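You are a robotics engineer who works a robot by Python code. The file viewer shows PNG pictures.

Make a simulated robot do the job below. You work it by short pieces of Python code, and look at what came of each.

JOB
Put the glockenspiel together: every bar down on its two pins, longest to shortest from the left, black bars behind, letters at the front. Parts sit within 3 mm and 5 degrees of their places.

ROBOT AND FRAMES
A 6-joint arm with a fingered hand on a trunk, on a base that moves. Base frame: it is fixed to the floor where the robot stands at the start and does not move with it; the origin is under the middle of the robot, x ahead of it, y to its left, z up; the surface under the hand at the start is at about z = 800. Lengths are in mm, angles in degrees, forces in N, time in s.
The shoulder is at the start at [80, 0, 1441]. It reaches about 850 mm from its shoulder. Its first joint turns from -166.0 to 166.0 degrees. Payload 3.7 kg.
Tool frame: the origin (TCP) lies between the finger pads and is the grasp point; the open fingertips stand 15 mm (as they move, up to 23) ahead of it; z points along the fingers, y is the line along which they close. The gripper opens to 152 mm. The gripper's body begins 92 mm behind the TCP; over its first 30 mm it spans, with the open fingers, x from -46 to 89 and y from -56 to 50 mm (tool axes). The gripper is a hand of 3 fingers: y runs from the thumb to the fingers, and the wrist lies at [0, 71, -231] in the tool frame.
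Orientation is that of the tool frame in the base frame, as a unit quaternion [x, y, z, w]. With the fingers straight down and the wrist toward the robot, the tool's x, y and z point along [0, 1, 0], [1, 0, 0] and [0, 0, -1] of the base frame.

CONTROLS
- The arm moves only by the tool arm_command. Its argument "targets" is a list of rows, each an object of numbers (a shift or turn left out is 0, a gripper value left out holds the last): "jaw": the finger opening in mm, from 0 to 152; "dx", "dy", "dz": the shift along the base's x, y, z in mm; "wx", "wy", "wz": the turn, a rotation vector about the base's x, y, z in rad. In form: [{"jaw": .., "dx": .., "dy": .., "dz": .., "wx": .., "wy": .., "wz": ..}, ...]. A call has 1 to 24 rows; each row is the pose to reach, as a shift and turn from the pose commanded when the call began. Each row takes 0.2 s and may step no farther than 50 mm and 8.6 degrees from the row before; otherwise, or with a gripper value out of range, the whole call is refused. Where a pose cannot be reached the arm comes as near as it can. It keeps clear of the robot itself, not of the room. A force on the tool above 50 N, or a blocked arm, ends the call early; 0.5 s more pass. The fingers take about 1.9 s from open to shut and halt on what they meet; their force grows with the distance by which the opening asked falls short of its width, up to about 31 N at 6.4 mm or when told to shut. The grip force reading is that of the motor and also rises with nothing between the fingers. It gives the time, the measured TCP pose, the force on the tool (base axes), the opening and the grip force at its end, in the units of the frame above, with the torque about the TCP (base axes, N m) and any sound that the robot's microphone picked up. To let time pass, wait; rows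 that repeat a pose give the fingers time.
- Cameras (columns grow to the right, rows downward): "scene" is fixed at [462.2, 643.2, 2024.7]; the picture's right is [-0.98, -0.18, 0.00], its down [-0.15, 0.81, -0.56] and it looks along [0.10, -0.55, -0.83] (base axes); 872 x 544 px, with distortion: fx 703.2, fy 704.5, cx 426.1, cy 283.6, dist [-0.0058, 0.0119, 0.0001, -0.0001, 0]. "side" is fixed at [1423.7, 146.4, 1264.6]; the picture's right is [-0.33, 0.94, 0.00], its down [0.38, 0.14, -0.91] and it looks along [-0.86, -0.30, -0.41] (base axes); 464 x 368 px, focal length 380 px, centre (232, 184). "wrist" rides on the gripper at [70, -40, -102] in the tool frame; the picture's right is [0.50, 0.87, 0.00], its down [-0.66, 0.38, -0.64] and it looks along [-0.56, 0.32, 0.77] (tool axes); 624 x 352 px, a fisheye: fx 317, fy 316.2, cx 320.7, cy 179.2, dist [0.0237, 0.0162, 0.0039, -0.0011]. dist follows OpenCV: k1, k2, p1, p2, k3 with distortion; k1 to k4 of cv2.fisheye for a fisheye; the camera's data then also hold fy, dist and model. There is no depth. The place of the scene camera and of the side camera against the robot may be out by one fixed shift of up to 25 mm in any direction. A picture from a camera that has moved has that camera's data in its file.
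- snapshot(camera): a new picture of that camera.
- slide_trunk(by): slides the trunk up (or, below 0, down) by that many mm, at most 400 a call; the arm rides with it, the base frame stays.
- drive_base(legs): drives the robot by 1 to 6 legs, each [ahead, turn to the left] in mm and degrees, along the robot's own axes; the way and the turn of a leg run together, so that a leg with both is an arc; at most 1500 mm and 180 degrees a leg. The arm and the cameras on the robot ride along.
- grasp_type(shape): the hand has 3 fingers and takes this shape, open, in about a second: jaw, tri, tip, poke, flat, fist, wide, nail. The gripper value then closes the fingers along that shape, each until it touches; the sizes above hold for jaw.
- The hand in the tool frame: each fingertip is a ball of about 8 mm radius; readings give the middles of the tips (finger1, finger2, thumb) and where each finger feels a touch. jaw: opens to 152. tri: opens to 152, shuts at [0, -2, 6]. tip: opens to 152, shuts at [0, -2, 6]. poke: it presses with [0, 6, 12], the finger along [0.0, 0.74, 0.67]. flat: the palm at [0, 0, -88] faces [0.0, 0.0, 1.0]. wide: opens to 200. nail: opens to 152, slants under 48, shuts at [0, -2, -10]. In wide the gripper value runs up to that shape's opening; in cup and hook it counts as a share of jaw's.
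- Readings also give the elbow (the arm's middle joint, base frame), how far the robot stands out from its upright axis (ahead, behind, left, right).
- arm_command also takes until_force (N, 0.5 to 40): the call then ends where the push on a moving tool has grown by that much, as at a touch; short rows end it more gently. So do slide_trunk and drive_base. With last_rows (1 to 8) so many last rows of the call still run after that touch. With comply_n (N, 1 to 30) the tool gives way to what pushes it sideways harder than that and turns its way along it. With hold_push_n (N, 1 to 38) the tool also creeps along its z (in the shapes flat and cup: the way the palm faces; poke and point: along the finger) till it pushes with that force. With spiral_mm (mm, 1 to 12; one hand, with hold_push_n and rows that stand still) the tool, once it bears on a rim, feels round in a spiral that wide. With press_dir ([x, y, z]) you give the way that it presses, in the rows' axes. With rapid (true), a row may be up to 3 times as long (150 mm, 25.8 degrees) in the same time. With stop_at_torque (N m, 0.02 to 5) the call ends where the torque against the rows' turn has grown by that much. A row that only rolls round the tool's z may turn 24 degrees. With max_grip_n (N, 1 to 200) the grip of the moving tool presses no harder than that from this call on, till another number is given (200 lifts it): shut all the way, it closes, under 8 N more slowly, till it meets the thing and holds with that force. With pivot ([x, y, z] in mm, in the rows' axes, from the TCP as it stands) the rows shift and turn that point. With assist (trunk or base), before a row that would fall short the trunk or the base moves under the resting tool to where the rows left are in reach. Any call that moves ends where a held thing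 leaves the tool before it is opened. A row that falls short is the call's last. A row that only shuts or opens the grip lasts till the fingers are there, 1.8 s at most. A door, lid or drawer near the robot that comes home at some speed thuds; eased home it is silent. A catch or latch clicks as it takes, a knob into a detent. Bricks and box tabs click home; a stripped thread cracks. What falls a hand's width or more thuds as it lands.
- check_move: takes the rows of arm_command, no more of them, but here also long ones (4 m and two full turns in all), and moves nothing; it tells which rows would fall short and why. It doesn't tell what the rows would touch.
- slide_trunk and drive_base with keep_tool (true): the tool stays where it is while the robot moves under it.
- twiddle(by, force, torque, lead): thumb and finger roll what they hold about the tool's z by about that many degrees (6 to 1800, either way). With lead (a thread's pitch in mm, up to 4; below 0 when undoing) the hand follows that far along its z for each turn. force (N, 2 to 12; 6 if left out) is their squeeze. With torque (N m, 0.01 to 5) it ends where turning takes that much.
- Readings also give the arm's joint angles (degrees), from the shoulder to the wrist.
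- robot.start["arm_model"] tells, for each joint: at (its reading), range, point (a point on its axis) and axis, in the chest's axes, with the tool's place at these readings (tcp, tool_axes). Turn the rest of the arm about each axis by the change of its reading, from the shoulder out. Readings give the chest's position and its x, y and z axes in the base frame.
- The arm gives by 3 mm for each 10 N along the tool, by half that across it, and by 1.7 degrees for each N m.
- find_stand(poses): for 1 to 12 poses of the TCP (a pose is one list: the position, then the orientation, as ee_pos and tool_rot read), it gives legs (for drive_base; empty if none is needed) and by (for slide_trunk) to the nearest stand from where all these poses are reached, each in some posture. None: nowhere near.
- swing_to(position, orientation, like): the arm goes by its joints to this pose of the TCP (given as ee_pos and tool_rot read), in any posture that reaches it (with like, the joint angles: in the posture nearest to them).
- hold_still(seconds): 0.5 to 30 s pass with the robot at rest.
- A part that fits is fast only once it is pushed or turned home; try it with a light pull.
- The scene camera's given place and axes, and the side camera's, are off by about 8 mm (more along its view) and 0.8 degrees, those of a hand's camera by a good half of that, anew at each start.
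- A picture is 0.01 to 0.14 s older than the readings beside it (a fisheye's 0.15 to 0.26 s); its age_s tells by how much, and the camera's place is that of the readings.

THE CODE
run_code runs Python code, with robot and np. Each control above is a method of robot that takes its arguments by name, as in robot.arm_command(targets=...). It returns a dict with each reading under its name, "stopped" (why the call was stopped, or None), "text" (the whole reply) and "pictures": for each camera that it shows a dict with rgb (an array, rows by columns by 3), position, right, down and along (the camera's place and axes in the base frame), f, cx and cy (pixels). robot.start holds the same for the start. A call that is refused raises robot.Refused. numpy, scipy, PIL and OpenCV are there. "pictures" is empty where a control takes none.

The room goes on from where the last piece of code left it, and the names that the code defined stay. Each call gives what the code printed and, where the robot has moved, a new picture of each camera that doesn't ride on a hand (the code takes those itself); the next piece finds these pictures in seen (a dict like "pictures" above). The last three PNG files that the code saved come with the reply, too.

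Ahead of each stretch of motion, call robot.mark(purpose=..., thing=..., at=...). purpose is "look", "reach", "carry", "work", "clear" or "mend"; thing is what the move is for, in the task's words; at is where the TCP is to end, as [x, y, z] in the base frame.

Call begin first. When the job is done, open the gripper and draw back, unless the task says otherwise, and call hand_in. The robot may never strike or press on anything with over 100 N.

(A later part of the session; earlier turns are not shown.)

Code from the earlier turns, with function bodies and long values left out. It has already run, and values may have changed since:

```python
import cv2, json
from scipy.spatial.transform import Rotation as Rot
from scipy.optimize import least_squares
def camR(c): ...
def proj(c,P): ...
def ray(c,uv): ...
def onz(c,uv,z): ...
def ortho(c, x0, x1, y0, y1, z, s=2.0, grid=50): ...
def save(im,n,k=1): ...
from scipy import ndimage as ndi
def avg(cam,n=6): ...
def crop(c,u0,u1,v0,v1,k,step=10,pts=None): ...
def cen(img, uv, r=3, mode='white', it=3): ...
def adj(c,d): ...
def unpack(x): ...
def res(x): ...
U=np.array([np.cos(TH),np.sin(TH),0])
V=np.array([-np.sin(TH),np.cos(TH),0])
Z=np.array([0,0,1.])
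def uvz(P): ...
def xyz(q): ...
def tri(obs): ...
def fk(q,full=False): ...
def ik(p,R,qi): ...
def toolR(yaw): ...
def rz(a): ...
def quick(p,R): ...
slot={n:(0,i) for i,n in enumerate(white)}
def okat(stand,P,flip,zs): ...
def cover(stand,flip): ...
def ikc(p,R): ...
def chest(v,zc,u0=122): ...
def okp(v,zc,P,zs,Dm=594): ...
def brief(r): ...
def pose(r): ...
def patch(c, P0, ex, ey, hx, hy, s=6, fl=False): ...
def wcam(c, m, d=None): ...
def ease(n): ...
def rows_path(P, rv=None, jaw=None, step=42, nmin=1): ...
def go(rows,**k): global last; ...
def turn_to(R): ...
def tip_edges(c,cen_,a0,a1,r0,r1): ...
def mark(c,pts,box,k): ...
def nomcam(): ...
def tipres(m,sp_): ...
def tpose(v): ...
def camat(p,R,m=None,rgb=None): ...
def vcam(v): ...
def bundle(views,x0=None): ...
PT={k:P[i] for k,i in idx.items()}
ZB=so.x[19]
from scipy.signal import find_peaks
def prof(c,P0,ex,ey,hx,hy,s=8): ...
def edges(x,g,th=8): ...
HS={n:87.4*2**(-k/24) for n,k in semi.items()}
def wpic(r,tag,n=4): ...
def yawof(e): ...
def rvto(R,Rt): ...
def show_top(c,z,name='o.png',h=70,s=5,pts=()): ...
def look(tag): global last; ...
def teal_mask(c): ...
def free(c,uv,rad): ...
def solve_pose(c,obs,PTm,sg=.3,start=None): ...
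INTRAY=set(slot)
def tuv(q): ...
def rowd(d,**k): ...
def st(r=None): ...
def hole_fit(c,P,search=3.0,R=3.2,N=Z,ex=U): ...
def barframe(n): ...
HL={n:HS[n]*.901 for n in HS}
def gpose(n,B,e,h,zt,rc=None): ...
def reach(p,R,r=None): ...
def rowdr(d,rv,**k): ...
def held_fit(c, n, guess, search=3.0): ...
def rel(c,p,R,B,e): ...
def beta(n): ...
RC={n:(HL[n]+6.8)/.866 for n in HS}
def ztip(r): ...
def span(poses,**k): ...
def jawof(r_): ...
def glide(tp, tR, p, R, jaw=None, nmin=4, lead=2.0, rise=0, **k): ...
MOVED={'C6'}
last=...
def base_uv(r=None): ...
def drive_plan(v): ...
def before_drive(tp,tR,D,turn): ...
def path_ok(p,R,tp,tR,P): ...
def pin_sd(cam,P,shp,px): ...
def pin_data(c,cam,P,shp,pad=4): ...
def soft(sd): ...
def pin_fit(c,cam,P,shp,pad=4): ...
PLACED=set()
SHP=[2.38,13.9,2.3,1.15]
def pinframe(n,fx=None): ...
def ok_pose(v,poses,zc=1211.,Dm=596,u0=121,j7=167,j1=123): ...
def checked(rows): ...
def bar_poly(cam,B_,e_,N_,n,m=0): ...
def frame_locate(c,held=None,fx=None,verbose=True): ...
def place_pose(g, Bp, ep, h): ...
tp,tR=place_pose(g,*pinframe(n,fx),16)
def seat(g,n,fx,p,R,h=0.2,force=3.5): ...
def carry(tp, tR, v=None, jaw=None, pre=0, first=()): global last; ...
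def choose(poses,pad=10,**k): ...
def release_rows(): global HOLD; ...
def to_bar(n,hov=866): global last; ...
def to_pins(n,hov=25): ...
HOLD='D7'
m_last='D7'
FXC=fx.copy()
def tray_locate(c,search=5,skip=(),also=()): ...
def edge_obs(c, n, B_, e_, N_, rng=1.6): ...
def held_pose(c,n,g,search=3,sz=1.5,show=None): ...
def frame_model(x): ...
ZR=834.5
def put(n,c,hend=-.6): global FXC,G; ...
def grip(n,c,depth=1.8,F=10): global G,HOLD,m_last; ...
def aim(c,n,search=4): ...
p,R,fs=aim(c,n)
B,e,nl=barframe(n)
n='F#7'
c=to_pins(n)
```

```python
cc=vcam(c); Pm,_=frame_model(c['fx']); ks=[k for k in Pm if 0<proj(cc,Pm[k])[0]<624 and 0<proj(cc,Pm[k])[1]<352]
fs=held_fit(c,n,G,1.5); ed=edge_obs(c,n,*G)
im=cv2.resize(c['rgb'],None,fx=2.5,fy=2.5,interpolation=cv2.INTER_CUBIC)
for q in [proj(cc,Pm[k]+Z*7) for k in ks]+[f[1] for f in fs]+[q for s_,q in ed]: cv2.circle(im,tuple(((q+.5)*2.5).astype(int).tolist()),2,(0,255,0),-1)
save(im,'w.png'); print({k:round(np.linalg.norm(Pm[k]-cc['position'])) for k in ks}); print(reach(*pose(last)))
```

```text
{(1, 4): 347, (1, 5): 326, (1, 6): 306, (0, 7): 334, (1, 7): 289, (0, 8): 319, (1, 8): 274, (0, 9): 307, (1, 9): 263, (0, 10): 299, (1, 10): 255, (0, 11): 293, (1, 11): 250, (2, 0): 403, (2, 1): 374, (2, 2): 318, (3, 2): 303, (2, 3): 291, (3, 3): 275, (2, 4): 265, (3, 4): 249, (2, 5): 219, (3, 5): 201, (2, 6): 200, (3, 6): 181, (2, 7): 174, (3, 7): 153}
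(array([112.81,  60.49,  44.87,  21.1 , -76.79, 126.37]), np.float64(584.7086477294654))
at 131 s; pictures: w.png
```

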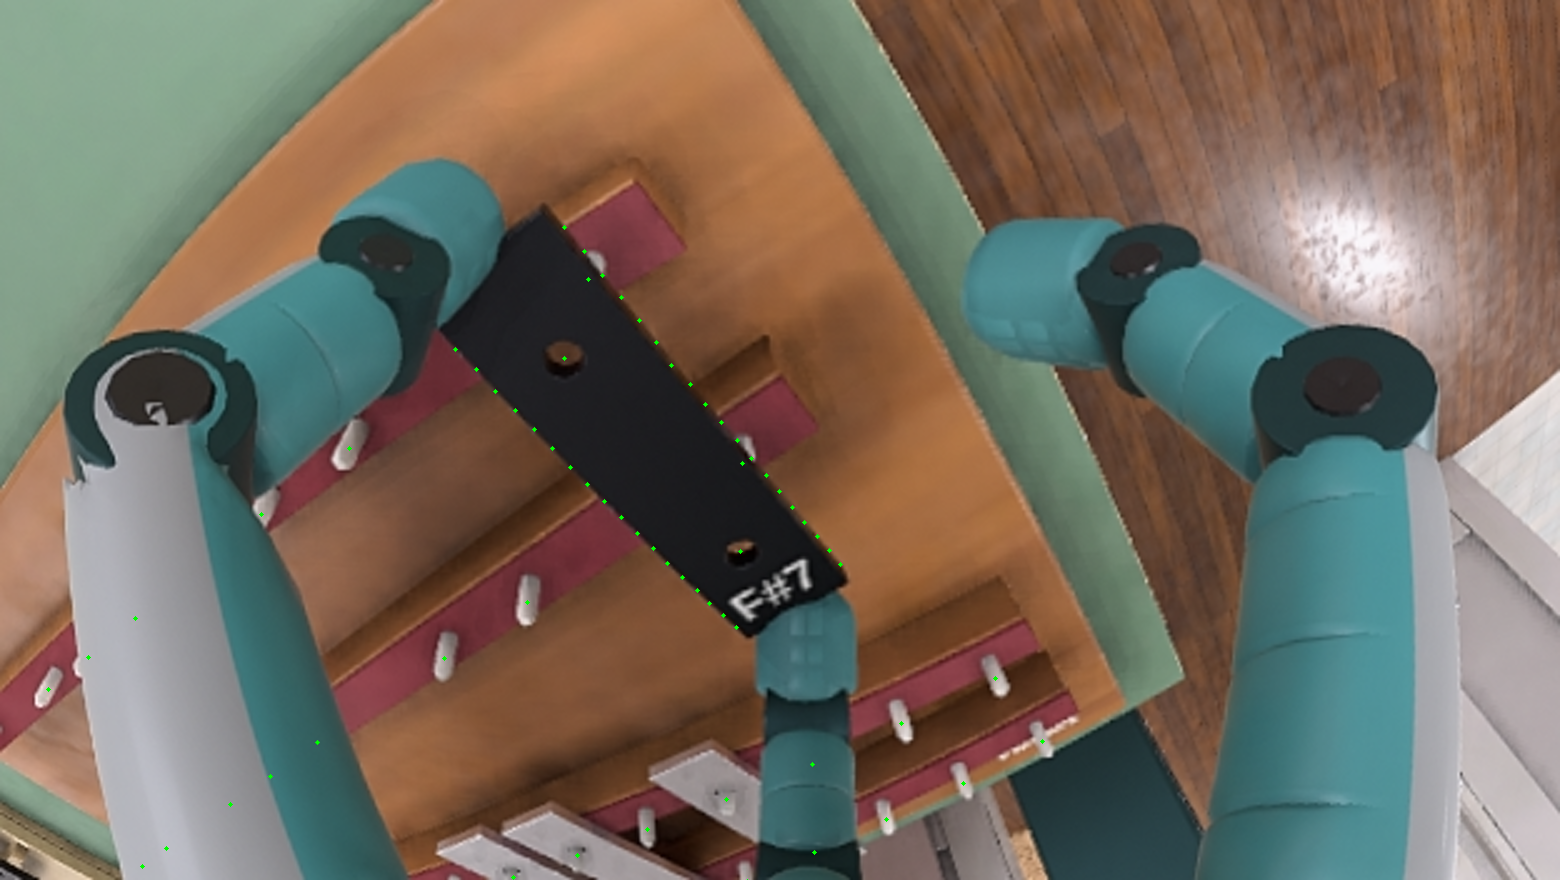

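```python
def lens_fit(c,cam,P,e_,N_,search=1.5,R=3.2,t=5.0):
    l=np.cross(N_,e_); q=proj(cam,P); dist=np.linalg.norm(P-cam['position']); rr=int((R+search+1.5)*317/dist)+1
    px=np.stack(np.meshgrid(np.arange(int(q[0])-rr,int(q[0])+rr+2),np.arange(int(q[1])-rr,int(q[1])+rr+2)),-1).reshape(-1,2)
    px=px[(px[:,0]>=0)&(px[:,0]<624)&(px[:,1]>=0)&(px[:,1]<352)]; d=ray(cam,px.astype(float)); o=cam['position']; F=np.c_[e_,l]
    A=(o+d*(((P-o)@N_)/(d@N_))[:,None]-P)@F; Bq=(o+d*(((P-N_*t-o)@N_)/(d@N_))[:,None]-P)@F
    k=np.hypot(*A.T)<R+search+1; A,Bq,px=A[k],Bq[k],px[k]; w=c['rgb'][px[:,1],px[:,0]].astype(float).max(1)
    bg=np.percentile(w,40); fg=np.percentile(w,98.5); w=np.clip((w-bg-.2*(fg-bg))/(.55*(fg-bg)+1e-6),0,1); pw=dist/317*1.3
    def m(x): return np.clip(.5-(np.maximum(np.hypot(*(A-x).T),np.hypot(*(Bq-x).T))-R)/pw,0,1)
    gr=np.arange(-search,search+.01,.25); X=np.stack(np.meshgrid(gr,gr),-1).reshape(-1,2); x=X[np.argmin([((m(x)-w)**2).sum() for x in X])]
    s=least_squares(lambda x:m(x)-w,x,jac='3-point'); Q=P+F@s.x
    return Q,proj(cam,Q),float(1-(s.fun**2).sum()/max((w**2).sum(),1e-6))*(fg-bg>20)
def held_fit(c,n,guess,search=3.0):
    cam=camat(np.zeros(3),np.eye(3),rgb=c['rgb']); B_,e_,N_=guess; out=[]
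    for sgn in (1,-1):
        f=hole_fit(cam,B_+e_*sgn*HS[n]/2,search,N=N_,ex=e_)
        if '#' in n: f=lens_fit(c,cam,f[0],e_,N_,2.0)
        out.append(f)
    return out
def edge_obs(c,n,B_,e_,N_,rng=1.6):
    cam=camat(np.zeros(3),np.eye(3)); l=np.cross(N_,e_); im=cv2.GaussianBlur(c['rgb'].astype(np.float32),(0,0),.6); out=[]
    s=np.arange(-rng-1,rng+1.01,.1); blk='#' in n
    for side in (1,-1):
        near=((cam['position']-B_)@l)*side>12.5; dep=5. if (blk and near) else 0.
        for a in np.linspace(-.9,.9,19):
            P_=B_+e_*a*HL[n]+l*side*(12.5+s[:,None])-N_*dep; q=proj(cam,P_)
            if not(free(c,q[0],4) and free(c,q[-1],4)): continue
            v=np.stack([ndi.map_coordinates(im[...,k],q[:,::-1].T,order=1) for k in range(3)],1)
            g_=np.linalg.norm(ndi.gaussian_filter1d(v,2,axis=0,order=1),axis=1)*10; g_[:10]=0; g_[-10:]=0
            pk=find_peaks(g_,height=max(18,(.8 if blk else .35)*g_.max()))[0]
            if len(pk): out.append((side,q[pk[0]],dep))
    return out
def held_pose(c,n,g,search=3,sz=1.5,sp=1.0,sr=4,show=None):
    cam=camat(np.zeros(3),np.eye(3)); B0,e0,N0=g; l0=np.cross(N0,e0); F0=np.c_[e0,l0,N0]; x=np.zeros(6)
    def mk(x):
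        F=F0@Rot.from_rotvec(np.radians(x[3:])).as_matrix(); return B0+F0@x[:3],F[:,0],F[:,2]
    for it in range(3):
        fs=held_fit(c,n,mk(x),search if it==0 else 1.5); ed=edge_obs(c,n,*mk(x)) if it else []
        rays=ray(cam,np.array([a[1] for a in ed])) if ed else None; sd_=np.array([a[0] for a in ed]); dep=np.array([a[2] for a in ed])
        def res(x):
            B_,e_,N_=mk(x); r=[(proj(cam,B_+e_*sg*HS[n]*.9965/2)-f[1])/(.3 if sg>0 else .4) for sg,f in zip((1,-1),fs)]
            r.append([x[2]/sz,x[3]/sr,x[4]/sp])
            if ed:
                t=((B_-cam['position'])@N_-dep)/(rays@N_); Q=cam['position']+rays*t[:,None]
                r.append((((Q-B_)@np.cross(N_,e_))*sd_-12.5)/.4)
            return np.concatenate(r)
        s=least_squares(res,x,loss='soft_l1'); x=s.x
    print(' held d',x[:3].round(1),'rpy',x[3:].round(1),'sc',[round(f[2],2) for f in fs],len(ed),'res',s.fun[:4].round(1),round(float(np.median(np.abs(s.fun[7:]))),2))
    assert min(f[2] for f in fs)>.45
    return mk(x)
G=(G[0],G[1],tR.T@Z-G[1]*(G[1]@(tR.T@Z))); R_=pose(last)[1]; G=(G[0],R_.T@pinframe(n)[1],R_.T@Z)
G1=held_pose(c,n,G,4,2); print(tuv(G1[0]))
import inspect
def frame_locate(c,held=None,fx=None,verbose=True,coarse=True):
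    cc=vcam(c); fx=(FXC if fx is None else fx).copy(); p,R=tpose(c); polys=[]
    if held: n,(B_,e_,N_)=held; polys.append(bar_poly(cc,p+R@B_,R@e_,R@N_,n))
    taken={(slot[m][0]+j,slot[m][1]):m for m in PLACED for j in(0,1)}
    def cand(fx,mg):
        Pm,e_=frame_model(fx); pl={m:bar_poly(cc,pinframe(m,fx)[0]+Z*5,e_,Z,m) for m in PLACED}; out={}
        for k,P_ in Pm.items():
            dist=np.linalg.norm(P_-cc['position']); z0=0.; hs_=polys+[h for m,h in pl.items() if '#' not in m or k not in taken]
            if dist>320: continue
            if k in taken:
                if '#' not in taken[k]: continue
                z0=3.
            q=proj(cc,np.array([P_+Z*z0,P_+Z*7,P_+Z*14])); rad=2.4*317/dist+mg
            if all(free(c,a,rad) for a in q) and all(cv2.pointPolygonTest(h,(float(a[0]),float(a[1])),True)<-rad for h in hs_ for a in q): out[k]=(P_,z0)
        return out
    if coarse:
        im=cv2.GaussianBlur(np.minimum(c['rgb'][...,1],c['rgb'][...,2]).astype(np.float32),(0,0),1.2); C=cand(fx,3); best=(-1e9,0,0)
        A=np.array([a[0] for a in C.values()])
        for du in np.arange(-8,8.1,1):
            for dv in np.arange(-9,9.1,1):
                q=proj(cc,(A+U*du+V*dv)[:,None]+Z*np.array([4,8,12])[:,None]); q2=proj(cc,(A+U*du+V*dv+Z*4)[:,None]+V*np.array([-7,7])[:,None])
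                a=ndi.map_coordinates(im,q.reshape(-1,2)[:,::-1].T,order=1,mode='nearest').reshape(-1,3).min(1); b=ndi.map_coordinates(im,q2.reshape(-1,2)[:,::-1].T,order=1,mode='nearest').reshape(-1,2).max(1)
                sc=np.clip(a-b,0,100).mean()
                if sc>best[0]: best=(sc,du,dv)
        fx[0]+=best[1]; fx[1]+=best[2]
    for it in range(2):
        obs={}
        for k,(P_,z0) in cand(fx,.5).items():
            f=pin_fit(c,cc,P_+Z*z0,[SHP[0],SHP[1]-z0,*SHP[2:]],4 if it==0 else 3)
            if f and f[1]<.3: obs[k]=(proj(cc,f[0]+Z*(7-z0)),(.3 if z0==0 else .6)*max(1,(np.linalg.norm(P_-cc['position'])/190)**1.5))
        def res(x):
            Pm,_=frame_model([*x,fx[4]]); return np.r_[np.concatenate([(proj(cc,Pm[k]+Z*7)-o)/sg for k,(o,sg) in obs.items()]),(x[2]-FXC[2])/.5,(x[3]-ZR)/.9]
        s=least_squares(res,fx[:4],loss='cauchy',f_scale=1.5); fx[:4]=s.x
    c['pins']=obs; c['fx']=fx.copy(); c['pres']=dict(zip(obs,s.fun[:-2].reshape(-1,2).round(1).tolist()))
    if verbose: print(' frame',fx[:4].round(2),'pins',np.bincount([k[0] for k in obs],minlength=4),'med res',round(float(np.median(np.abs(s.fun[:-2]))),2))
    return fx
ZR=834.8
fx=frame_locate(c,(n,G1)); print(c['pres']); p,R=tpose(c); print(uvz(p+R@G1[0]-pinframe(n,fx)[0]-Z*5))
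```

```text
held d [-1.2  1.5 -1.3] rpy [-3.3  0.3 -0.1] sc [np.float64(0.9), np.float64(0.7)] 37 res [-0.1  0.3 -0.6 -0. ] 0.2
[-1.52 29.91  4.9 ]
 frame [ 562.54 -111.14   -0.34  834.82] pins [1 2 2 1] med res 0.37
{(0, 9): [0.1, -0.3], (1, 10): [0.6, 1.2], (1, 11): [-0.1, 1.2], (3, 2): [0.9, 0.2], (2, 5): [-0.0, -0.6], (2, 6): [-0.3, -0.4]}
[-1.97  4.81 25.88]
at 131 s; pictures: none, as the robot has not moved
```

```python
G=(G1[0],G[1],G[2]); put(n,c)
```

```text
held d [-0.  0.  0.] rpy [-3.6  0.5 -0. ] sc [np.float64(0.91), np.float64(0.72)] 37 res [-0.2  0.5 -0.2 -0.4] 0.22
 frame [ 562.54 -111.14   -0.34  834.82] pins [1 2 2 1] med res 0.37
 off [-1.99  4.81 25.92]
 held d [-0.1  0.3 -0.4] rpy [-4.  -0.  -0.2] sc [np.float64(0.84), np.float64(0.7)] 37 res [ 0.1  0.3 -2.5  0.2] 0.45
 frame [ 563.93 -112.58   -0.36  834.62] pins [0 2 2 2] med res 0.44
 off [ 0.82  0.12 15.39]
t 134.7 w 91.3 gf 10.0 F [-0.13, 0.0, -0.75] tips [[0.3, -36.3, 3.5], [-51.9, 30.2, 6.4], [52.4, 30.1, 5.7]] touch [None, [-45.9, 30.3, 6.0], [47.5, 30.7, 3.6]]
 frame [ 562.79 -112.9    -0.15  834.35] pins [0 2 2 1] med res 0.38
 seated [-0.31  0.33  0.24]
at 135 s; pictures: scene, side, w.png
```

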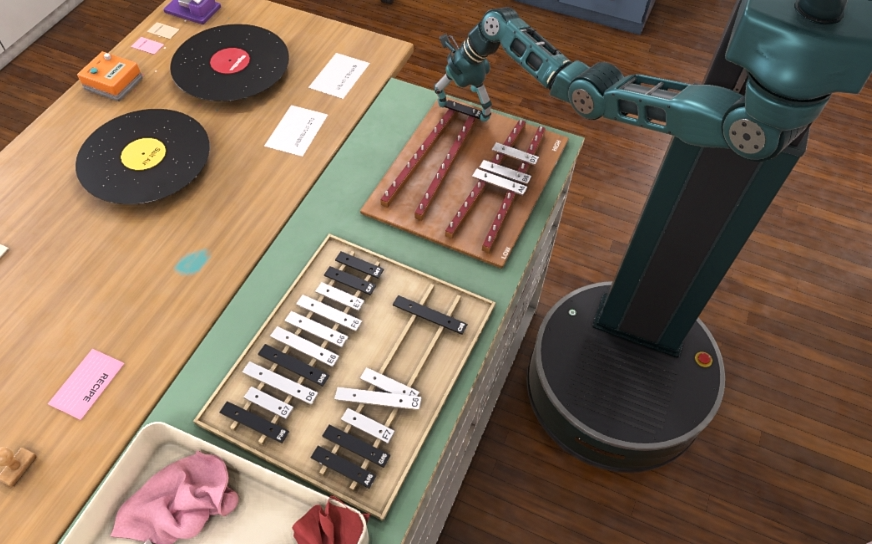

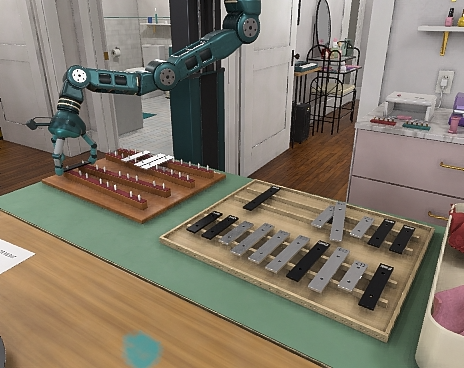

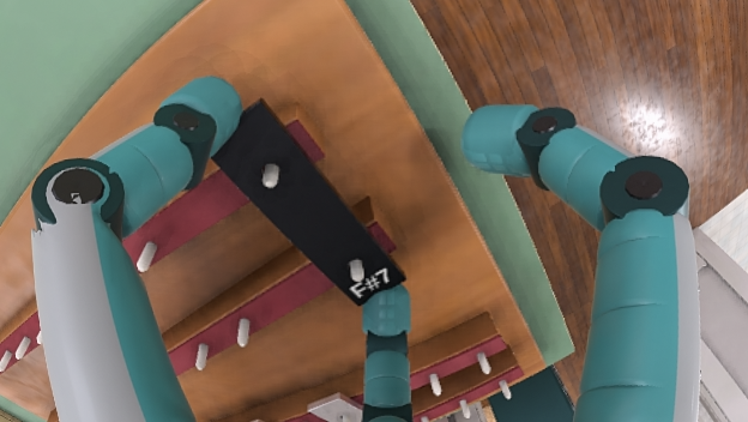

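```python
def put(n,c,hend=-.6):
    global G,FXC
    G0=G; G=held_pose(c,n,G0,7,2.5); fx=frame_locate(c,(n,G)); p,R=tpose(c); assert len(c['pins'])>=3
    off=uvz(p+R@G[0]-pinframe(n,fx)[0]-Z*5); print(' off',off); assert np.abs(off[:2]).max()<11; FXC=fx.copy()
    N_=G0[2]-G[1]*(G0[2]@G[1]); N_=N_/np.linalg.norm(N_); roll=np.degrees(np.arccos(np.clip(N_@G[2],-1,1)))
    assert roll<8,roll
    G=(G[0],G[1],N_)
    tp,tR=place_pose(G,*pinframe(n,fx),17); r=glide(tp,tR,p,R,nmin=3,lead=3)
    c=look(n+'_f2'); G2=held_pose(c,n,G,2); G=(G2[0],G2[1],G[2]-G2[1]*(G[2]@G2[1])); fx=frame_locate(c,(n,G)); p,R=tpose(c)
    off=uvz(p+R@G[0]-pinframe(n,fx)[0]-Z*5); print(' off',off); assert np.abs(off[:2]).max()<3 and len(c['pins'])>=3
    r=seat(G,n,fx,p,R,h=hend)
    c=look(n+'_s'); st(); fx=frame_locate(c,(n,G),verbose=False); p,R=tpose(c); off=uvz(p+R@G[0]-pinframe(n,fx)[0]-Z*5); print(' seated',off)
    save(c['rgb'],'w.png',1.1); return off
def st(r=None):
    r=r or last; T=tuv(r['fingertips']); print(' t',r['clock'],'w',r['gripper_width'],'gf',r['grip_force'],'F',r.get('mean force',r['ft_force']),'tipz',T[:,2].round(1),'touchz',[t[2] if isinstance(t,(list,tuple)) else None for t in r.get('touch',[])])
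n='D#7'; c=to_bar(n); grip(n,c); c=to_pins(n); st(); put(n,c)
```

```text
released 116.6 None
 drive [160.3, -0.7] None [ 129.3 -176.7   76. ]
 locate [ 2.9  3.  -0.9  0.2] z [-0.4, -1.3, -1.7, -1.1] n 6 | holes [([0.1, 0.1], 0.68), ([-0.0, -0.1], 0.61)]
 locate [3.6 1.1 0.6 0.3] z [-0.4, 0.6, 1.1] n 5 | holes [([0.0, -0.1], 0.77), ([0.4, -0.1], 0.76)]
 last bit [ 0.48  2.8  -7.12]
 t 144.7 w 106.8 gf 10.0 F [0.05, 0.32, -0.01] tipz [5.5 5.8 5.3] touchz [None, 5.8, 5.2]
 drive [-88.3, 0.0] None [ 130.6 -262.2   76. ]
 t 150.0 w 95.9 gf 10.1 F [-0.16, 0.06, -0.62] tipz [6.  5.7 6.8] touchz [None, 5.9, 5.0]
 held d [-3.  -1.9 -0. ] rpy [0.2 0.5 0.1] sc [np.float64(0.86), np.float64(0.74)] 37 res [-0.   0.5 -2.5  0.1] 0.2
 frame [ 562.62 -112.05   -0.26  834.9 ] pins [2 4 2 2] med res 0.3
 off [-5.01  4.98 25.24]
 held d [0.  0.  0.2] rpy [-1.5 -0.4 -0.2] sc [np.float64(0.8), np.float64(0.69)] 37 res [ 0.4 -0.1 -3.5  0.5] 0.24
 frame [ 564.32 -112.94   -0.3   834.76] pins [0 3 3 3] med res 0.34
 off [ 0.54  0.73 17.78]
 t 153.9 w 95.4 gf 10.3 F [-0.06, -0.27, -0.5] tipz [6.  5.7 5.9] touchz [None, 6.4, 4.9]
 seated [-0.71  0.05 -0.77]
at 154 s; pictures: scene, side, w.png
```

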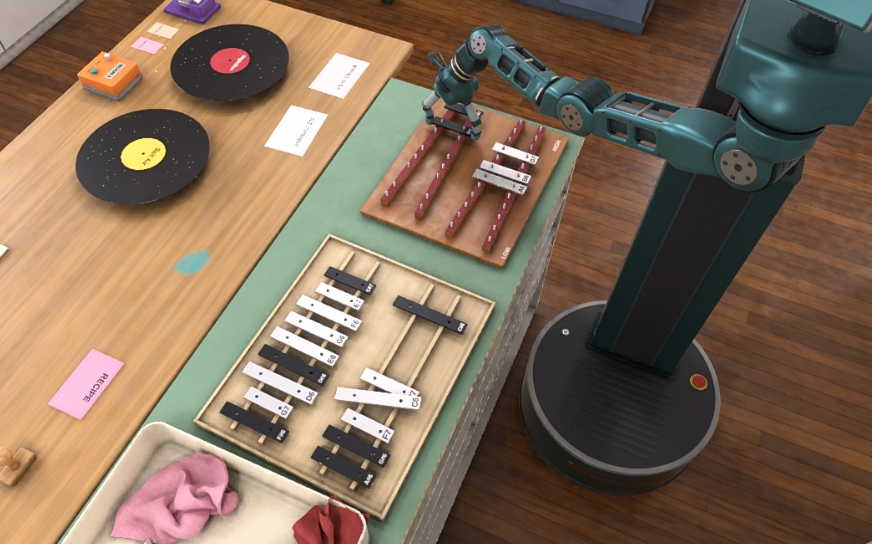

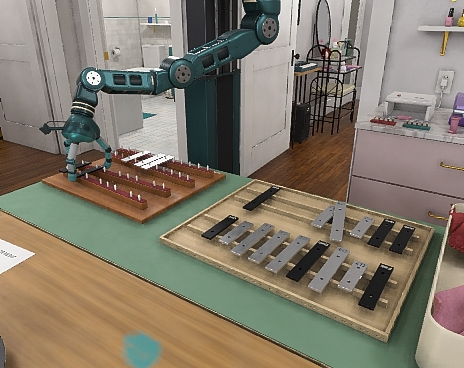

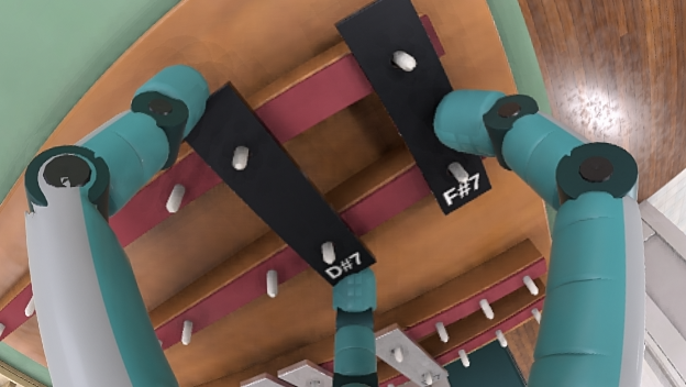

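```python
def grip(n,c,depth=1.8,F=10):
    global HOLD,G,m_last
    for stage in (0,1):
        p,R,fs=aim(c,n,4 if stage==0 else 2.5); assert min(f[2] for f in fs)>.5 and abs(np.linalg.norm(fs[0][0]-fs[1][0])-HS[n])<1.5
        for j in (0,1): PT[('h',n,j)]=fs[j][0]
        B,e,nl=barframe(n); tp,tR=gpose(n,B,e,ZB-depth,ztip(RC[n]))
        if stage==0:
            r=glide(tp+Z*7,tR,p,R,nmin=4,lead=3); assert not r['stopped']; c=look(n+'_h2')
    d=tp-p; rv=rvto(R,tR); print(' last bit',uvz(d)); assert np.abs(d[:2]).max()<4.5 and -11<d[2]<-3
    r=go([rowdr(d*[1,1,.6],rv),rowdr(d,rv),rowdr(d,rv),rowdr(d,rv,jaw=jawof(RC[n]-float(np.interp(RC[n],[68,85],[14,19]))))],max_grip_n=F)
    for i in range(4):
        if r['grip_force']>.8*F and sum(isinstance(t,list) for t in r.get('touch',[]))>=2: break
        r=go([dict(),dict()])
    st(); T=np.array(r['fingertips']); span_=np.linalg.norm(T[1]-T[2])-2*HL[n]; assert 8<span_<17.5,span_
    mid=(T[1]+T[2])/2; Bt=tR.T@(B-tp); N_=tR.T@Z; e_=tR.T@e
    G=(mid+N_*((Bt-mid)@N_)-e_*1.2-np.cross(N_,e_)*1.2,e_,N_); HOLD=n; m_last=n; INTRAY.discard(n)
def cycle(m):
    global n,c
    n=m; c=to_bar(n); grip(n,c); c=to_pins(n); st(); return put(n,c)
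cycle('C#7')
```

```text
released 127.3 None
 drive [117.2, 0.8] None [ 121.6 -140.    76.4]
 locate [ 3.2  2.8 -0.3  0.5] z [-0.4, -0.1, -0.1, -0.6] n 6 | holes [([-0.2, -0.0], 0.62), ([0.1, 0.4], 0.69)]
 locate [ 3.4  2.  -0.5  0.6] z [-0.4, -0.5, -0.5] n 5 | holes [([-0.2, 0.1], 0.84), ([-0.1, -0.0], 0.66)]
 last bit [ 0.6   0.76 -7.59]
 t 164.3 w 113.7 gf 10.0 F [-0.09, -0.03, -0.09] tipz [6.9 5.6 5.6] touchz [None, 6.2, 4.2]
 drive [-120.1, 1.0] None [ 128.4 -259.2   77.7]
 t 169.8 w 96.9 gf 3.3 F [-0.09, -0.15, -0.88] tipz [5.7 4.4 6.7] touchz [None, -16.8, 4.3]
 held d [-11.4   9.  -21.5] rpy [-1.7 -8.8 -9.2] sc [np.float64(0.32), np.float64(0.0)] 4 res [-0.  -0.2  0.2  0.3] 0.39
Traceback (most recent call last):
  File "code72", line 21, in <module>
    cycle('C#7')
    ~~~~~^^^^^^^
  File "code72", line 20, in cycle
    n=m; c=to_bar(n); grip(n,c); c=to_pins(n); st(); return put(n,c)
                                                            ~~~^^^^^
  File "code71", line 4, in put
    G0=G; G=held_pose(c,n,G0,7,2.5); fx=frame_locate(c,(n,G)); p,R=tpose(c); assert len(c['pins'])>=3
            ~~~~~~~~~^^^^^^^^^^^^^^
  File "code69", line 49, in held_pose
    assert min(f[2] for f in fs)>.45
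           ^^^^^^^^^^^^^^^^^^^^^^^^^
AssertionError
at 170 s; pictures: scene, side
```

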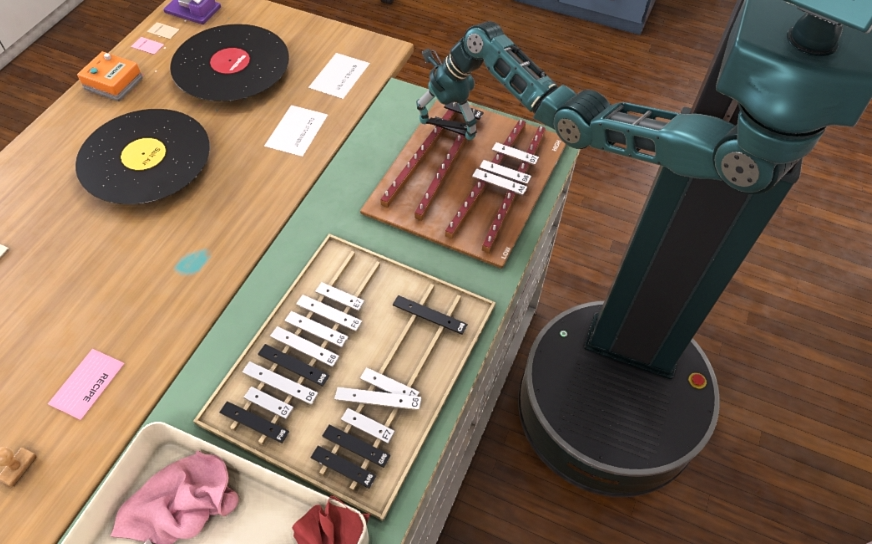

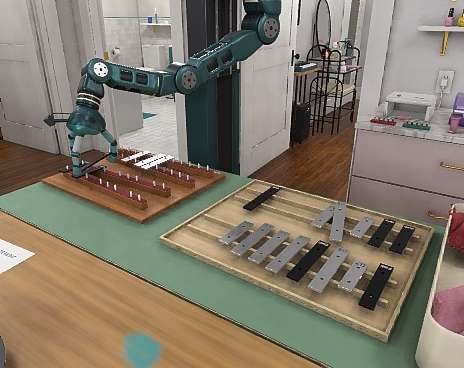

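```python
print(last['text']); print(tuv(last['fingertips']),[tuv(t) for t in last['touch'] if isinstance(t,list)])
save(c['rgb'],'w.png',2); D1=avg('side',3); save(crop(D1,50,140,120,190,10,10),'a.png')
```

```text
clock: 169.8
ee_pos: [601.9, -561.6, 875.7]
tool_rot: [0.787, -0.61, 0.038, 0.089]
ft_force: [0.3, -0.7, -0.5]
mean force: [-0.09, -0.15, -0.88]
wrist_torque: [0.0, 0.0, -0.01]
gripper_width: 96.9
grip_force: 3.3
shape: wide
fingertips: [[40.2, 22.7, 5.7], [-54.8, 31.7, 4.4], [0.3, -65.2, 6.7]]
touch: [-, [-58.8, 31.6, -16.8], [-3.7, -60.2, 4.3]]
joint angles: [112.6, 59.9, 0.0, 46.0, 20.7, -76.5, 127.5]
elbow: [330.9, -385.9, 1073.2]
trunk travel left (down, up): [-573.0, 267.0]
robot x, y, heading: [55.9, -283.8, 77.7]
stands out: [268.0, 268.0, 304.0, 687.0]
chest position: [57.0, -285.6, 1211.7]
chest axes: [[0.2139, 0.9769, -0.0002], [-0.9769, 0.2139, 0.0002], [0.0003, 0.0002, 1.0]]
[[  0.44 -46.16   5.7 ]
 [-54.85  31.61   4.4 ]
 [ 56.61  32.34   6.7 ]] [array([-56.77,  35.12, -16.8 ]), array([50.28, 33.3 ,  4.3 ])]
side 0.5370403393800582
at 170 s; pictures: w.png, a.png
```

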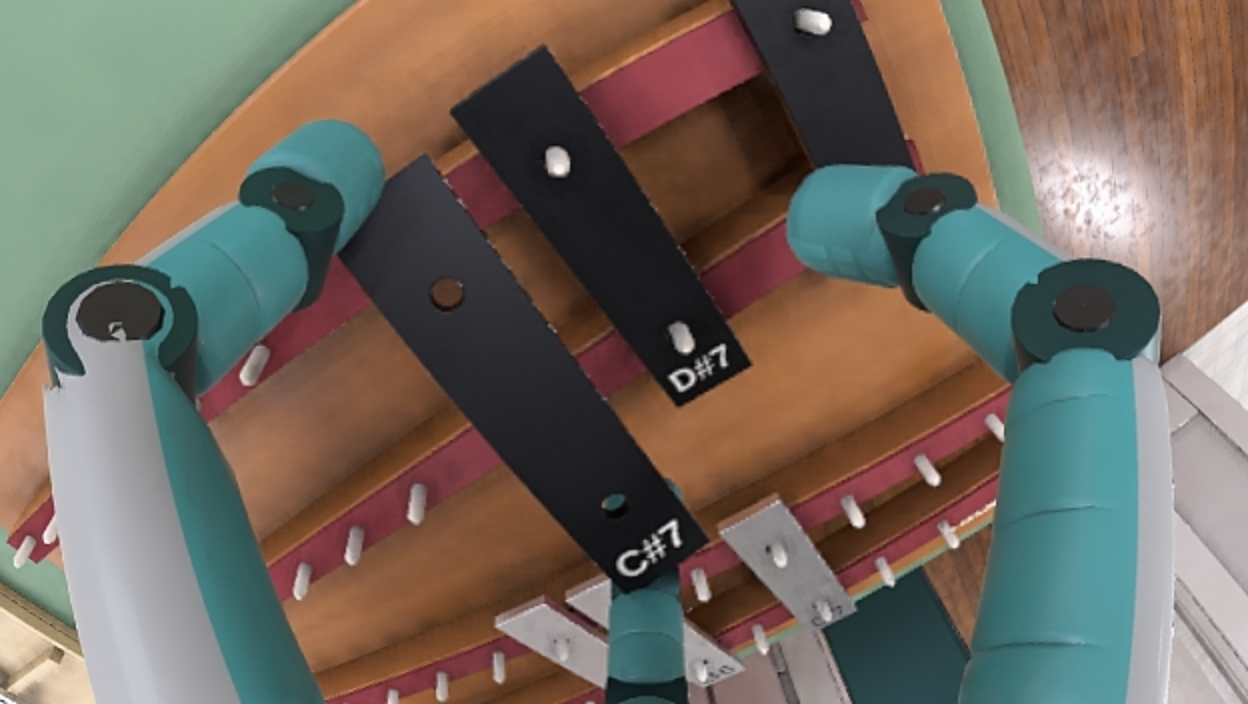

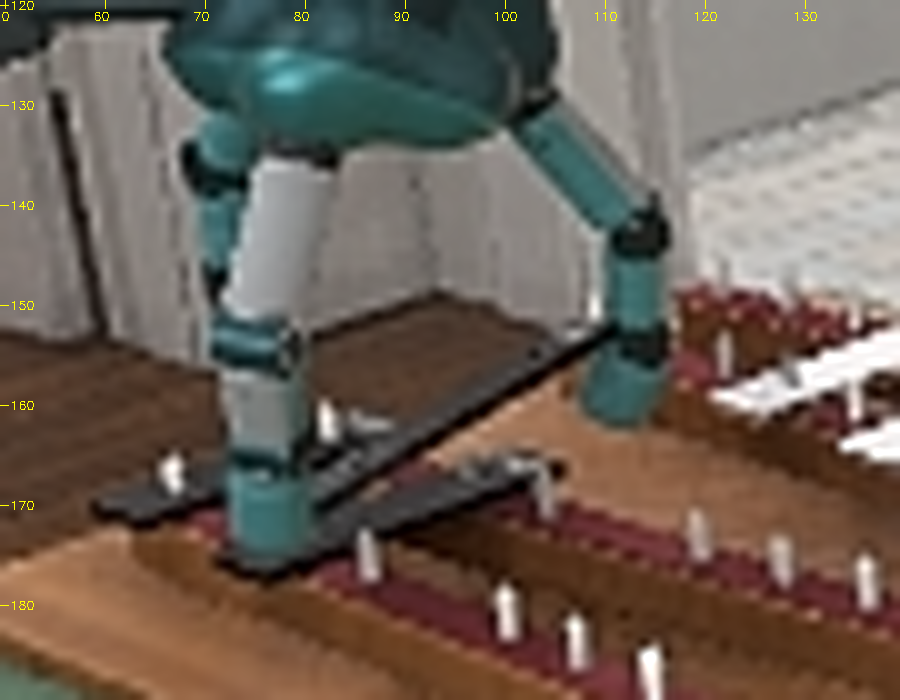

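```python
def tool_of(q): q=np.array(q,float); return np.array([.5*q[0]-.866*q[1],-.866*q[0]-.5*q[1],q[2]])
a_,b_=tool_of([50.3,31.5,4.3]),tool_of([-56.8,32.5,-16.8]); e_=(a_-b_)/np.linalg.norm(a_-b_); p,R=tpose(c)
N_=R.T@Z; N_=N_-e_*(N_@e_); N_/=np.linalg.norm(N_); Gt=((a_+b_)/2+N_*2,e_,N_)
G1=held_pose(c,n,Gt,6,3,3,8); G1=held_pose(c,n,G1,2,3,3,8)
print(tuv(G1[0]),'pitch',np.degrees(np.arcsin((R@G1[1])[2])),'roll',np.degrees(np.arcsin((R@np.cross(G1[2],G1[1]))[2])))
fx=frame_locate(c,(n,G1)); print(uvz(p+R@G1[0]-pinframe(n,fx)[0]-Z*5))
cam=camat(np.zeros(3),np.eye(3)); l_=np.cross(G1[2],G1[1])
pts=[proj(cam,G1[0]+G1[1]*a*HL[n]+l_*b*12.5) for a in(1,-1) for b in(1,-1)]+[proj(cam,G1[0]+G1[1]*a*HS[n]/2) for a in (1,-1)]
save(crop(c,150,390,60,310,3,40,pts),'w.png')
```

```text
held d [-0.8 -3.5 -3.5] rpy [4.3 2.7 2.7] sc [np.float64(0.86), np.float64(0.79)] 37 res [-0.2  0.6 -0.5 -0.3] 0.24
 held d [ 0.  -0.1 -0.5] rpy [3.7 0.7 0.2] sc [np.float64(0.89), np.float64(0.86)] 37 res [ 0.1  0.3 -0.5 -0.2] 0.28
[-4.63 28.97 -3.8 ] pitch -13.925620315467329 roll 8.363448533160822
 frame [ 564.54 -111.29   -0.47  834.19] pins [0 4 4 2] med res 0.62
[-3.65 -2.03 33.54]
at 170 s; pictures: w.png
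```

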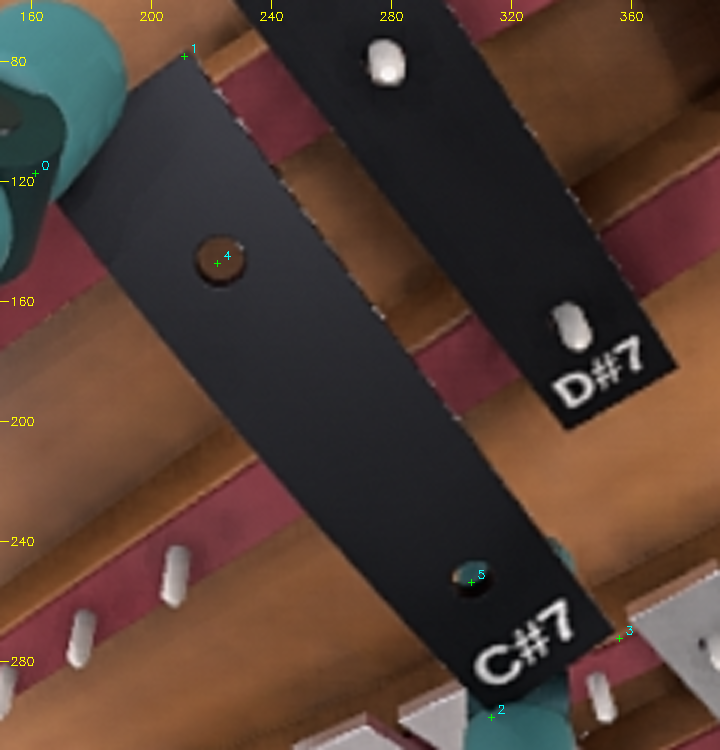

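```python
def sil_fit(c,n,g,t=5.0,iters=3,prior=None):
    cam=camat(np.zeros(3),np.eye(3)); o=cam['position']; val=c['rgb'].astype(float).max(-1); free(c,(10,10),0)
    px_all=np.stack(np.meshgrid(np.arange(624),np.arange(352)),-1).reshape(-1,2); px_all=px_all[(px_all[:,0]>90)&(px_all[:,0]<460)]
    D=ray(cam,px_all.astype(float))
    def sdf(g,d,px):
        B_,e_,N_=g; l=np.cross(N_,e_); F=np.c_[e_,l]
        A=(o+d*(((B_-o)@N_)/(d@N_))[:,None]-B_)@F; Bq=(o+d*(((B_-N_*t-o)@N_)/(d@N_))[:,None]-B_)@F
        best=np.full(len(d),1e9)
        for a in np.linspace(0,1,6):
            Q=A*(1-a)+Bq*a; best=np.minimum(best,np.maximum(np.abs(Q[:,0])-HL[n],np.abs(Q[:,1])-12.5))
        for sg in(1,-1):
            h=np.array([sg*HS[n]*.9965/2,0]); best=np.maximum(best,3.2-np.maximum(np.hypot(*(A-h).T),np.hypot(*(Bq-h).T)))
        return best,A
    for it in range(iters):
        sd,A=sdf(g,D,px_all); k=(np.abs(sd)<(2.5 if it==0 else 1.5))&((c['dist_'][px_all[:,1],px_all[:,0]]>3)|(np.abs(np.abs(A[:,0])-HS[n]/2)<4.5)&(np.abs(A[:,1])<4.5))
        k&=~((A[:,0]<-HS[n]/2-6)&(A[:,0]>-HL[n]+1)&(np.abs(A[:,1])<11.7))
        d,px=D[k],px_all[k]; w=np.clip((val[px[:,1],px[:,0]]-48)/40,0,1); F0=np.c_[g[1],np.cross(g[2],g[1]),g[2]]; B0=g[0]
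        def mk(x):
            F=F0@Rot.from_rotvec(np.radians(x[3:])).as_matrix(); return B0+F0@x[:3],F[:,0],F[:,2]
        s=least_squares(lambda x:np.clip(.5+sdf(mk(x),d,px)[0]/(1.5 if it==0 else .7),0,1)-w,np.zeros(6),loss='soft_l1',f_scale=.3,jac='3-point'); g=mk(s.x)
    return g,s.cost/len(w)
def ang(g): return np.round([np.degrees(np.arcsin((R@g[1])[2])),np.degrees(np.arcsin((R@np.cross(g[2],g[1]))[2]))],1)
for ro in (0,10):
    F=np.c_[G1[1],np.cross(G1[2],G1[1]),G1[2]]@Rot.from_rotvec([np.radians(ro),0,0]).as_matrix()
    G2,cost=sil_fit(c,n,(G1[0],F[:,0],F[:,2]),iters=4); print(tuv(G2[0]),ang(G2),cost)
l_=np.cross(G2[2],G2[1])
pts=[proj(cam,G2[0]+G2[1]*a*HL[n]+l_*b*12.5) for a in(1,-1) for b in(1,-1)]+[proj(cam,G2[0]+G2[1]*a*HS[n]/2) for a in (1,-1)]
save(crop(c,150,390,60,310,3,40,pts),'w.png')
```

```text
[-4.61 28.48 -3.62] [-13.6  15.7] 0.012661292811242914
[-4.61 28.48 -3.62] [-13.6  15.7] 0.012661293135914421
at 170 s; pictures: w.png
```

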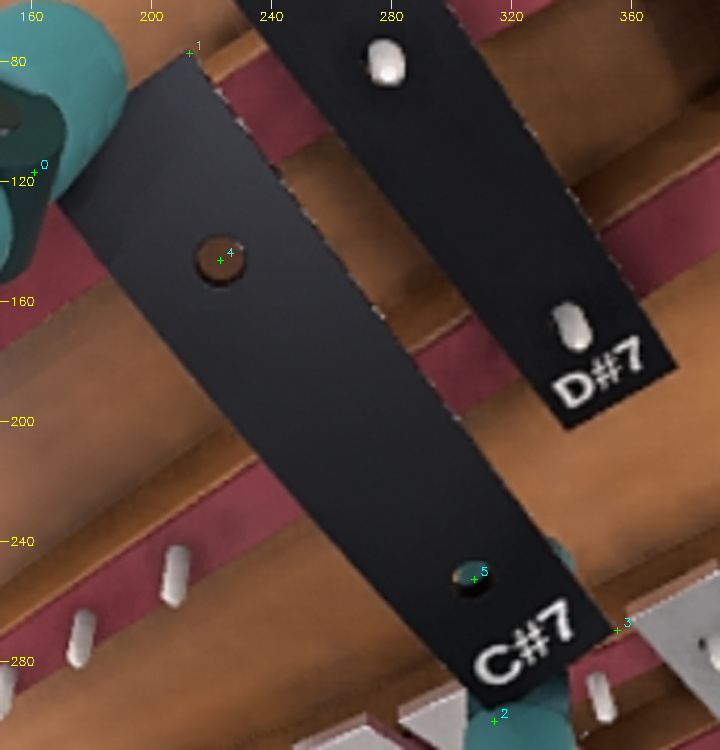

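```python
def tilt_pose(g,Bp,ep,h,pitch):
    # h: height of the underside's middle over the rail; pitch<0: rear end lower
    lp=np.cross(Z,ep); Rw=Rot.from_rotvec(-lp*np.radians(pitch)).as_matrix()@np.c_[ep,lp,Z]
    R_=Rw@np.c_[g[1],np.cross(g[2],g[1]),g[2]].T
    return Bp+Z*(h+2.5)-R_@(g[0]-g[2]*2.5),R_
G=G2; FXC=fx.copy(); tp,tR=tilt_pose(G,*pinframe(n,fx),23,-7); print(reach(tp,tR),uvz(tp-p),uvz(np.degrees(rvto(R,tR))),(tR@G[1]))
print('tips',uvz(tp+np.array(last['fingertips'])@tR.T-pinframe(n,fx)[0]))
robot.mark(purpose='mend',thing='bar C#7',at=tilt_pose(G,*pinframe(n,fx),4.5,-7)[0].tolist())
d=tp-p; rv=rvto(R,tR); piv=R@G[0]; db=(tp+tR@G[0])-(p+piv)
rows=[rowdr(db*[a,a,a*a]+piv-Rot.from_rotvec(rv*a).as_matrix()@piv,rv*a) for a in ease(6)]
r=go(checked(rows)); c=look('c#7_m'); st(); p,R=tpose(c)
G,cost=sil_fit(c,n,G); print(tuv(G[0]),ang(G),cost); fx=frame_locate(c,(n,G))
print('off',uvz(p+R@(G[0]-G[2]*2.5)-pinframe(n,fx)[0]-Z*2.5),yawof(R@G[1])-yawof(pinframe(n,fx)[1])); save(c['rgb'],'w.png',1.2)
```

```text
(array([106.87,  48.86,  64.55,   7.68, -73.74, 125.32]), np.float64(548.7040654017563)) [ 4.44  4.45 -2.18] [-15.92  -6.52   2.45] [ 0.96 -0.27 -0.12]
tips [[  6.23 -70.45  54.18]
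 [-48.56  -3.49  13.91]
 [ 62.35   2.02  23.87]]
 t 172.0 w 96.4 gf 10.1 F [0.05, -0.15, -0.5] tipz [6.3 4.8 5.5] touchz [None, -17.4, 5.6]
[-4.58 29.15 -3.48] [-5.1 -5.5] 0.023572210942919197
 frame [ 563.33 -113.39   -0.18  834.71] pins [0 4 3 1] med res 0.66
off [-0.53  0.67 22.64] -0.03619557722126743
at 172 s; pictures: scene, side, w.png
```

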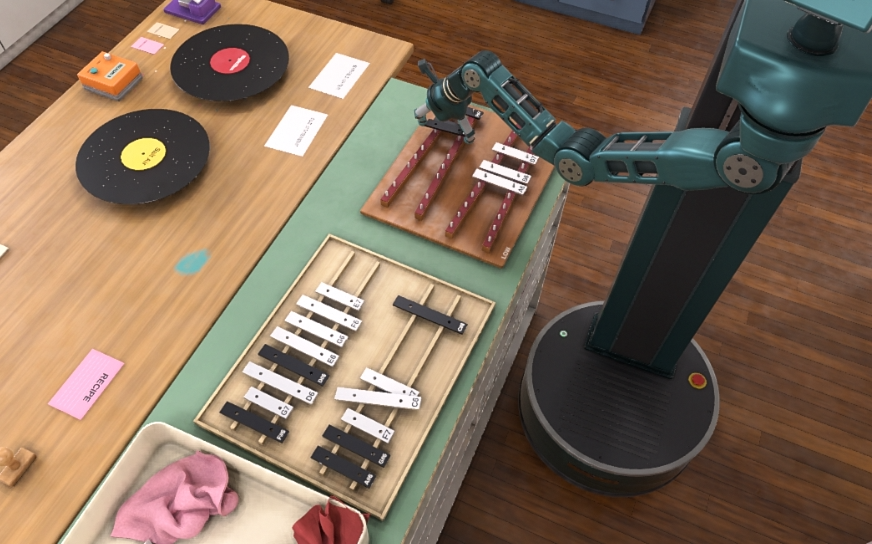

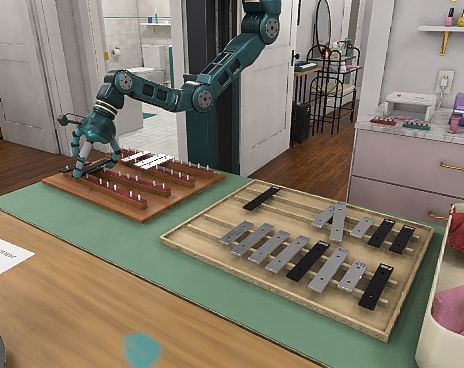

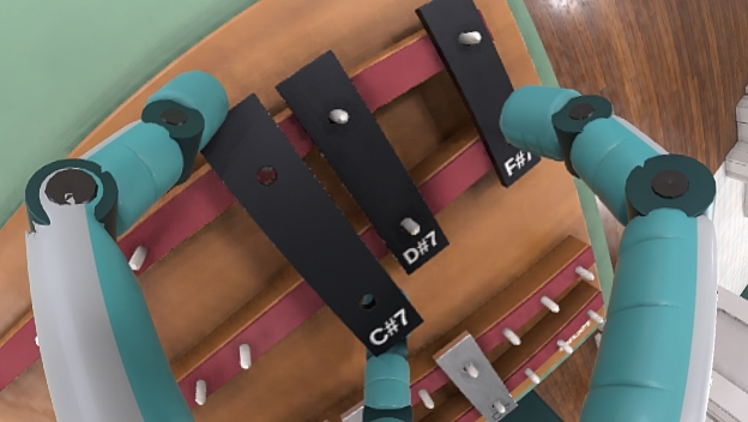

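```python
off=p+R@(G[0]-G[2]*2.5)-pinframe(n,fx)[0]-Z*2.5; d=-off+Z*4.0
rows=[rowd(d*[1,1,.08])]+[rowd(d*[1,1,a]) for a in (.22,.36,.5,.64,.78,.9,1)]
r=go(rows,until_force=2.5); st()
c=look('c#7_s'); st(); p,R=tpose(c); fx=frame_locate(c,(n,G)); print('off',uvz(p+R@(G[0]-G[2]*2.5)-pinframe(n,fx)[0]-Z*2.5)); save(crop(c,100,420,30,320,2.5,400),'w.png')
```

```text
STOPPED: stopped in row 8: the force on the tool changed by as much as was asked; the commanded pose now lies on the row's line, as far along as the tool got
 t 174.5 w 94.3 gf 7.3 F [-1.9, -0.6, 0.1] tipz [4.4 4.8 5.5] touchz [None, -19.0, 4.0]
 t 175.0 w 99.3 gf 9.0 F [-2.07, 0.32, 0.37] tipz [5.6 4.1 5.5] touchz [None, -18.6, 5.3]
 frame [ 563.41 -112.89   -0.28  833.89] pins [2 2 2 1] med res 0.86
off [0.9  0.08 5.01]
at 175 s; pictures: scene, side, w.png
```

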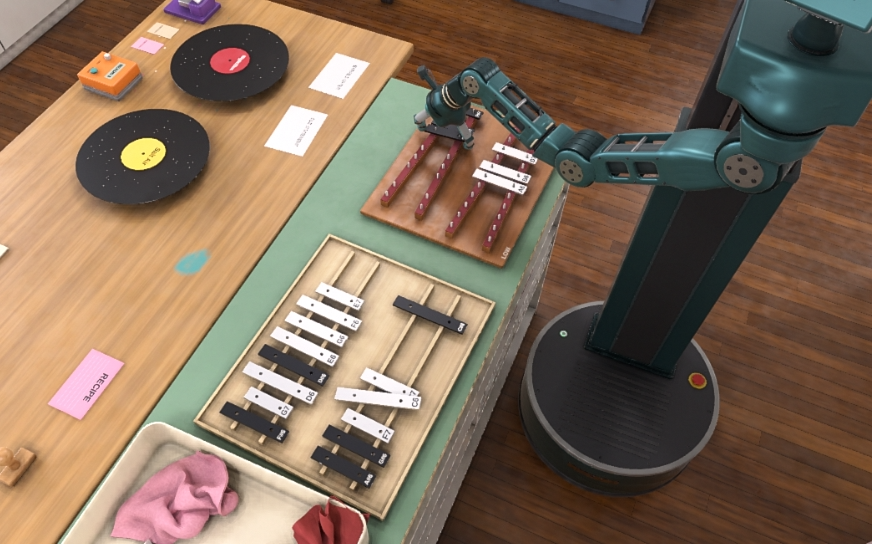

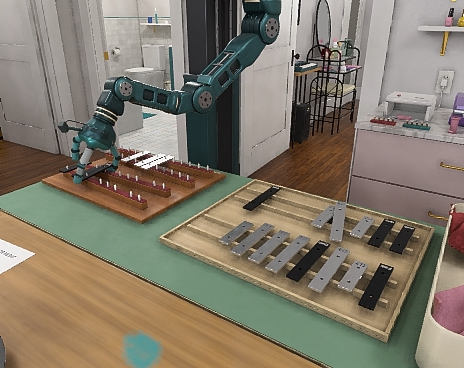

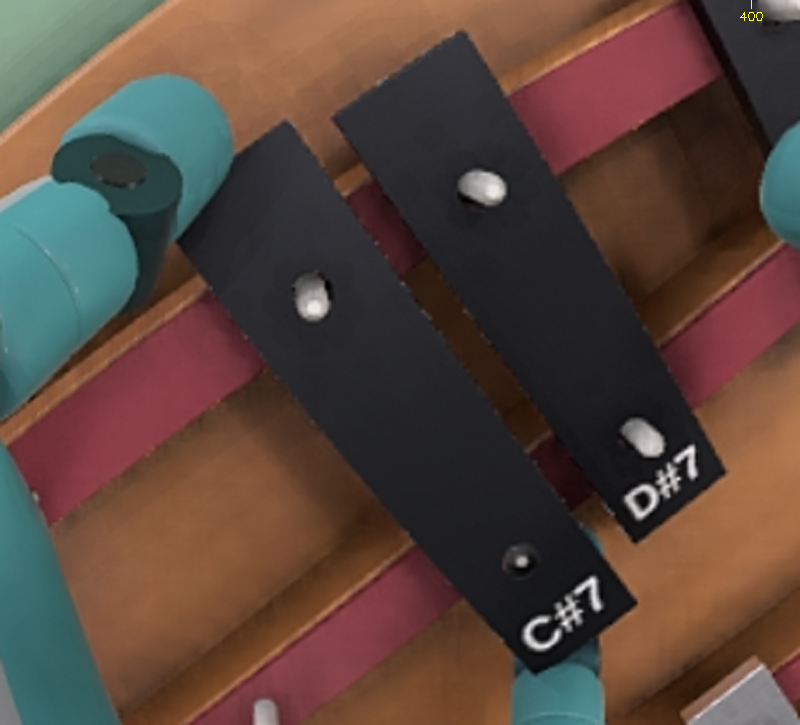

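```python
robot.mark(purpose='clear',thing='bar C#7',at=last['ee_pos'])
r=go([dict(jaw=jawof(RC[n]+7))]); c=look('c#7_r'); st(); save(crop(c,100,420,30,320,2.5,400),'w.png')
p,R=tpose(c); print('tips',uvz(p+np.array(last['fingertips'])@R.T-pinframe(n,fx)[0]))
```

```text
t 177.4 w 142.5 gf 0.1 F [0.83, -0.39, 2.21] tipz [5.3 5.3 6.3] touchz [None, 13.3, None]
tips [[  8.63 -98.36  51.71]
 [-62.42   4.41  -9.93]
 [ 75.9    9.22   5.36]]
at 177 s; pictures: scene, side, w.png
```

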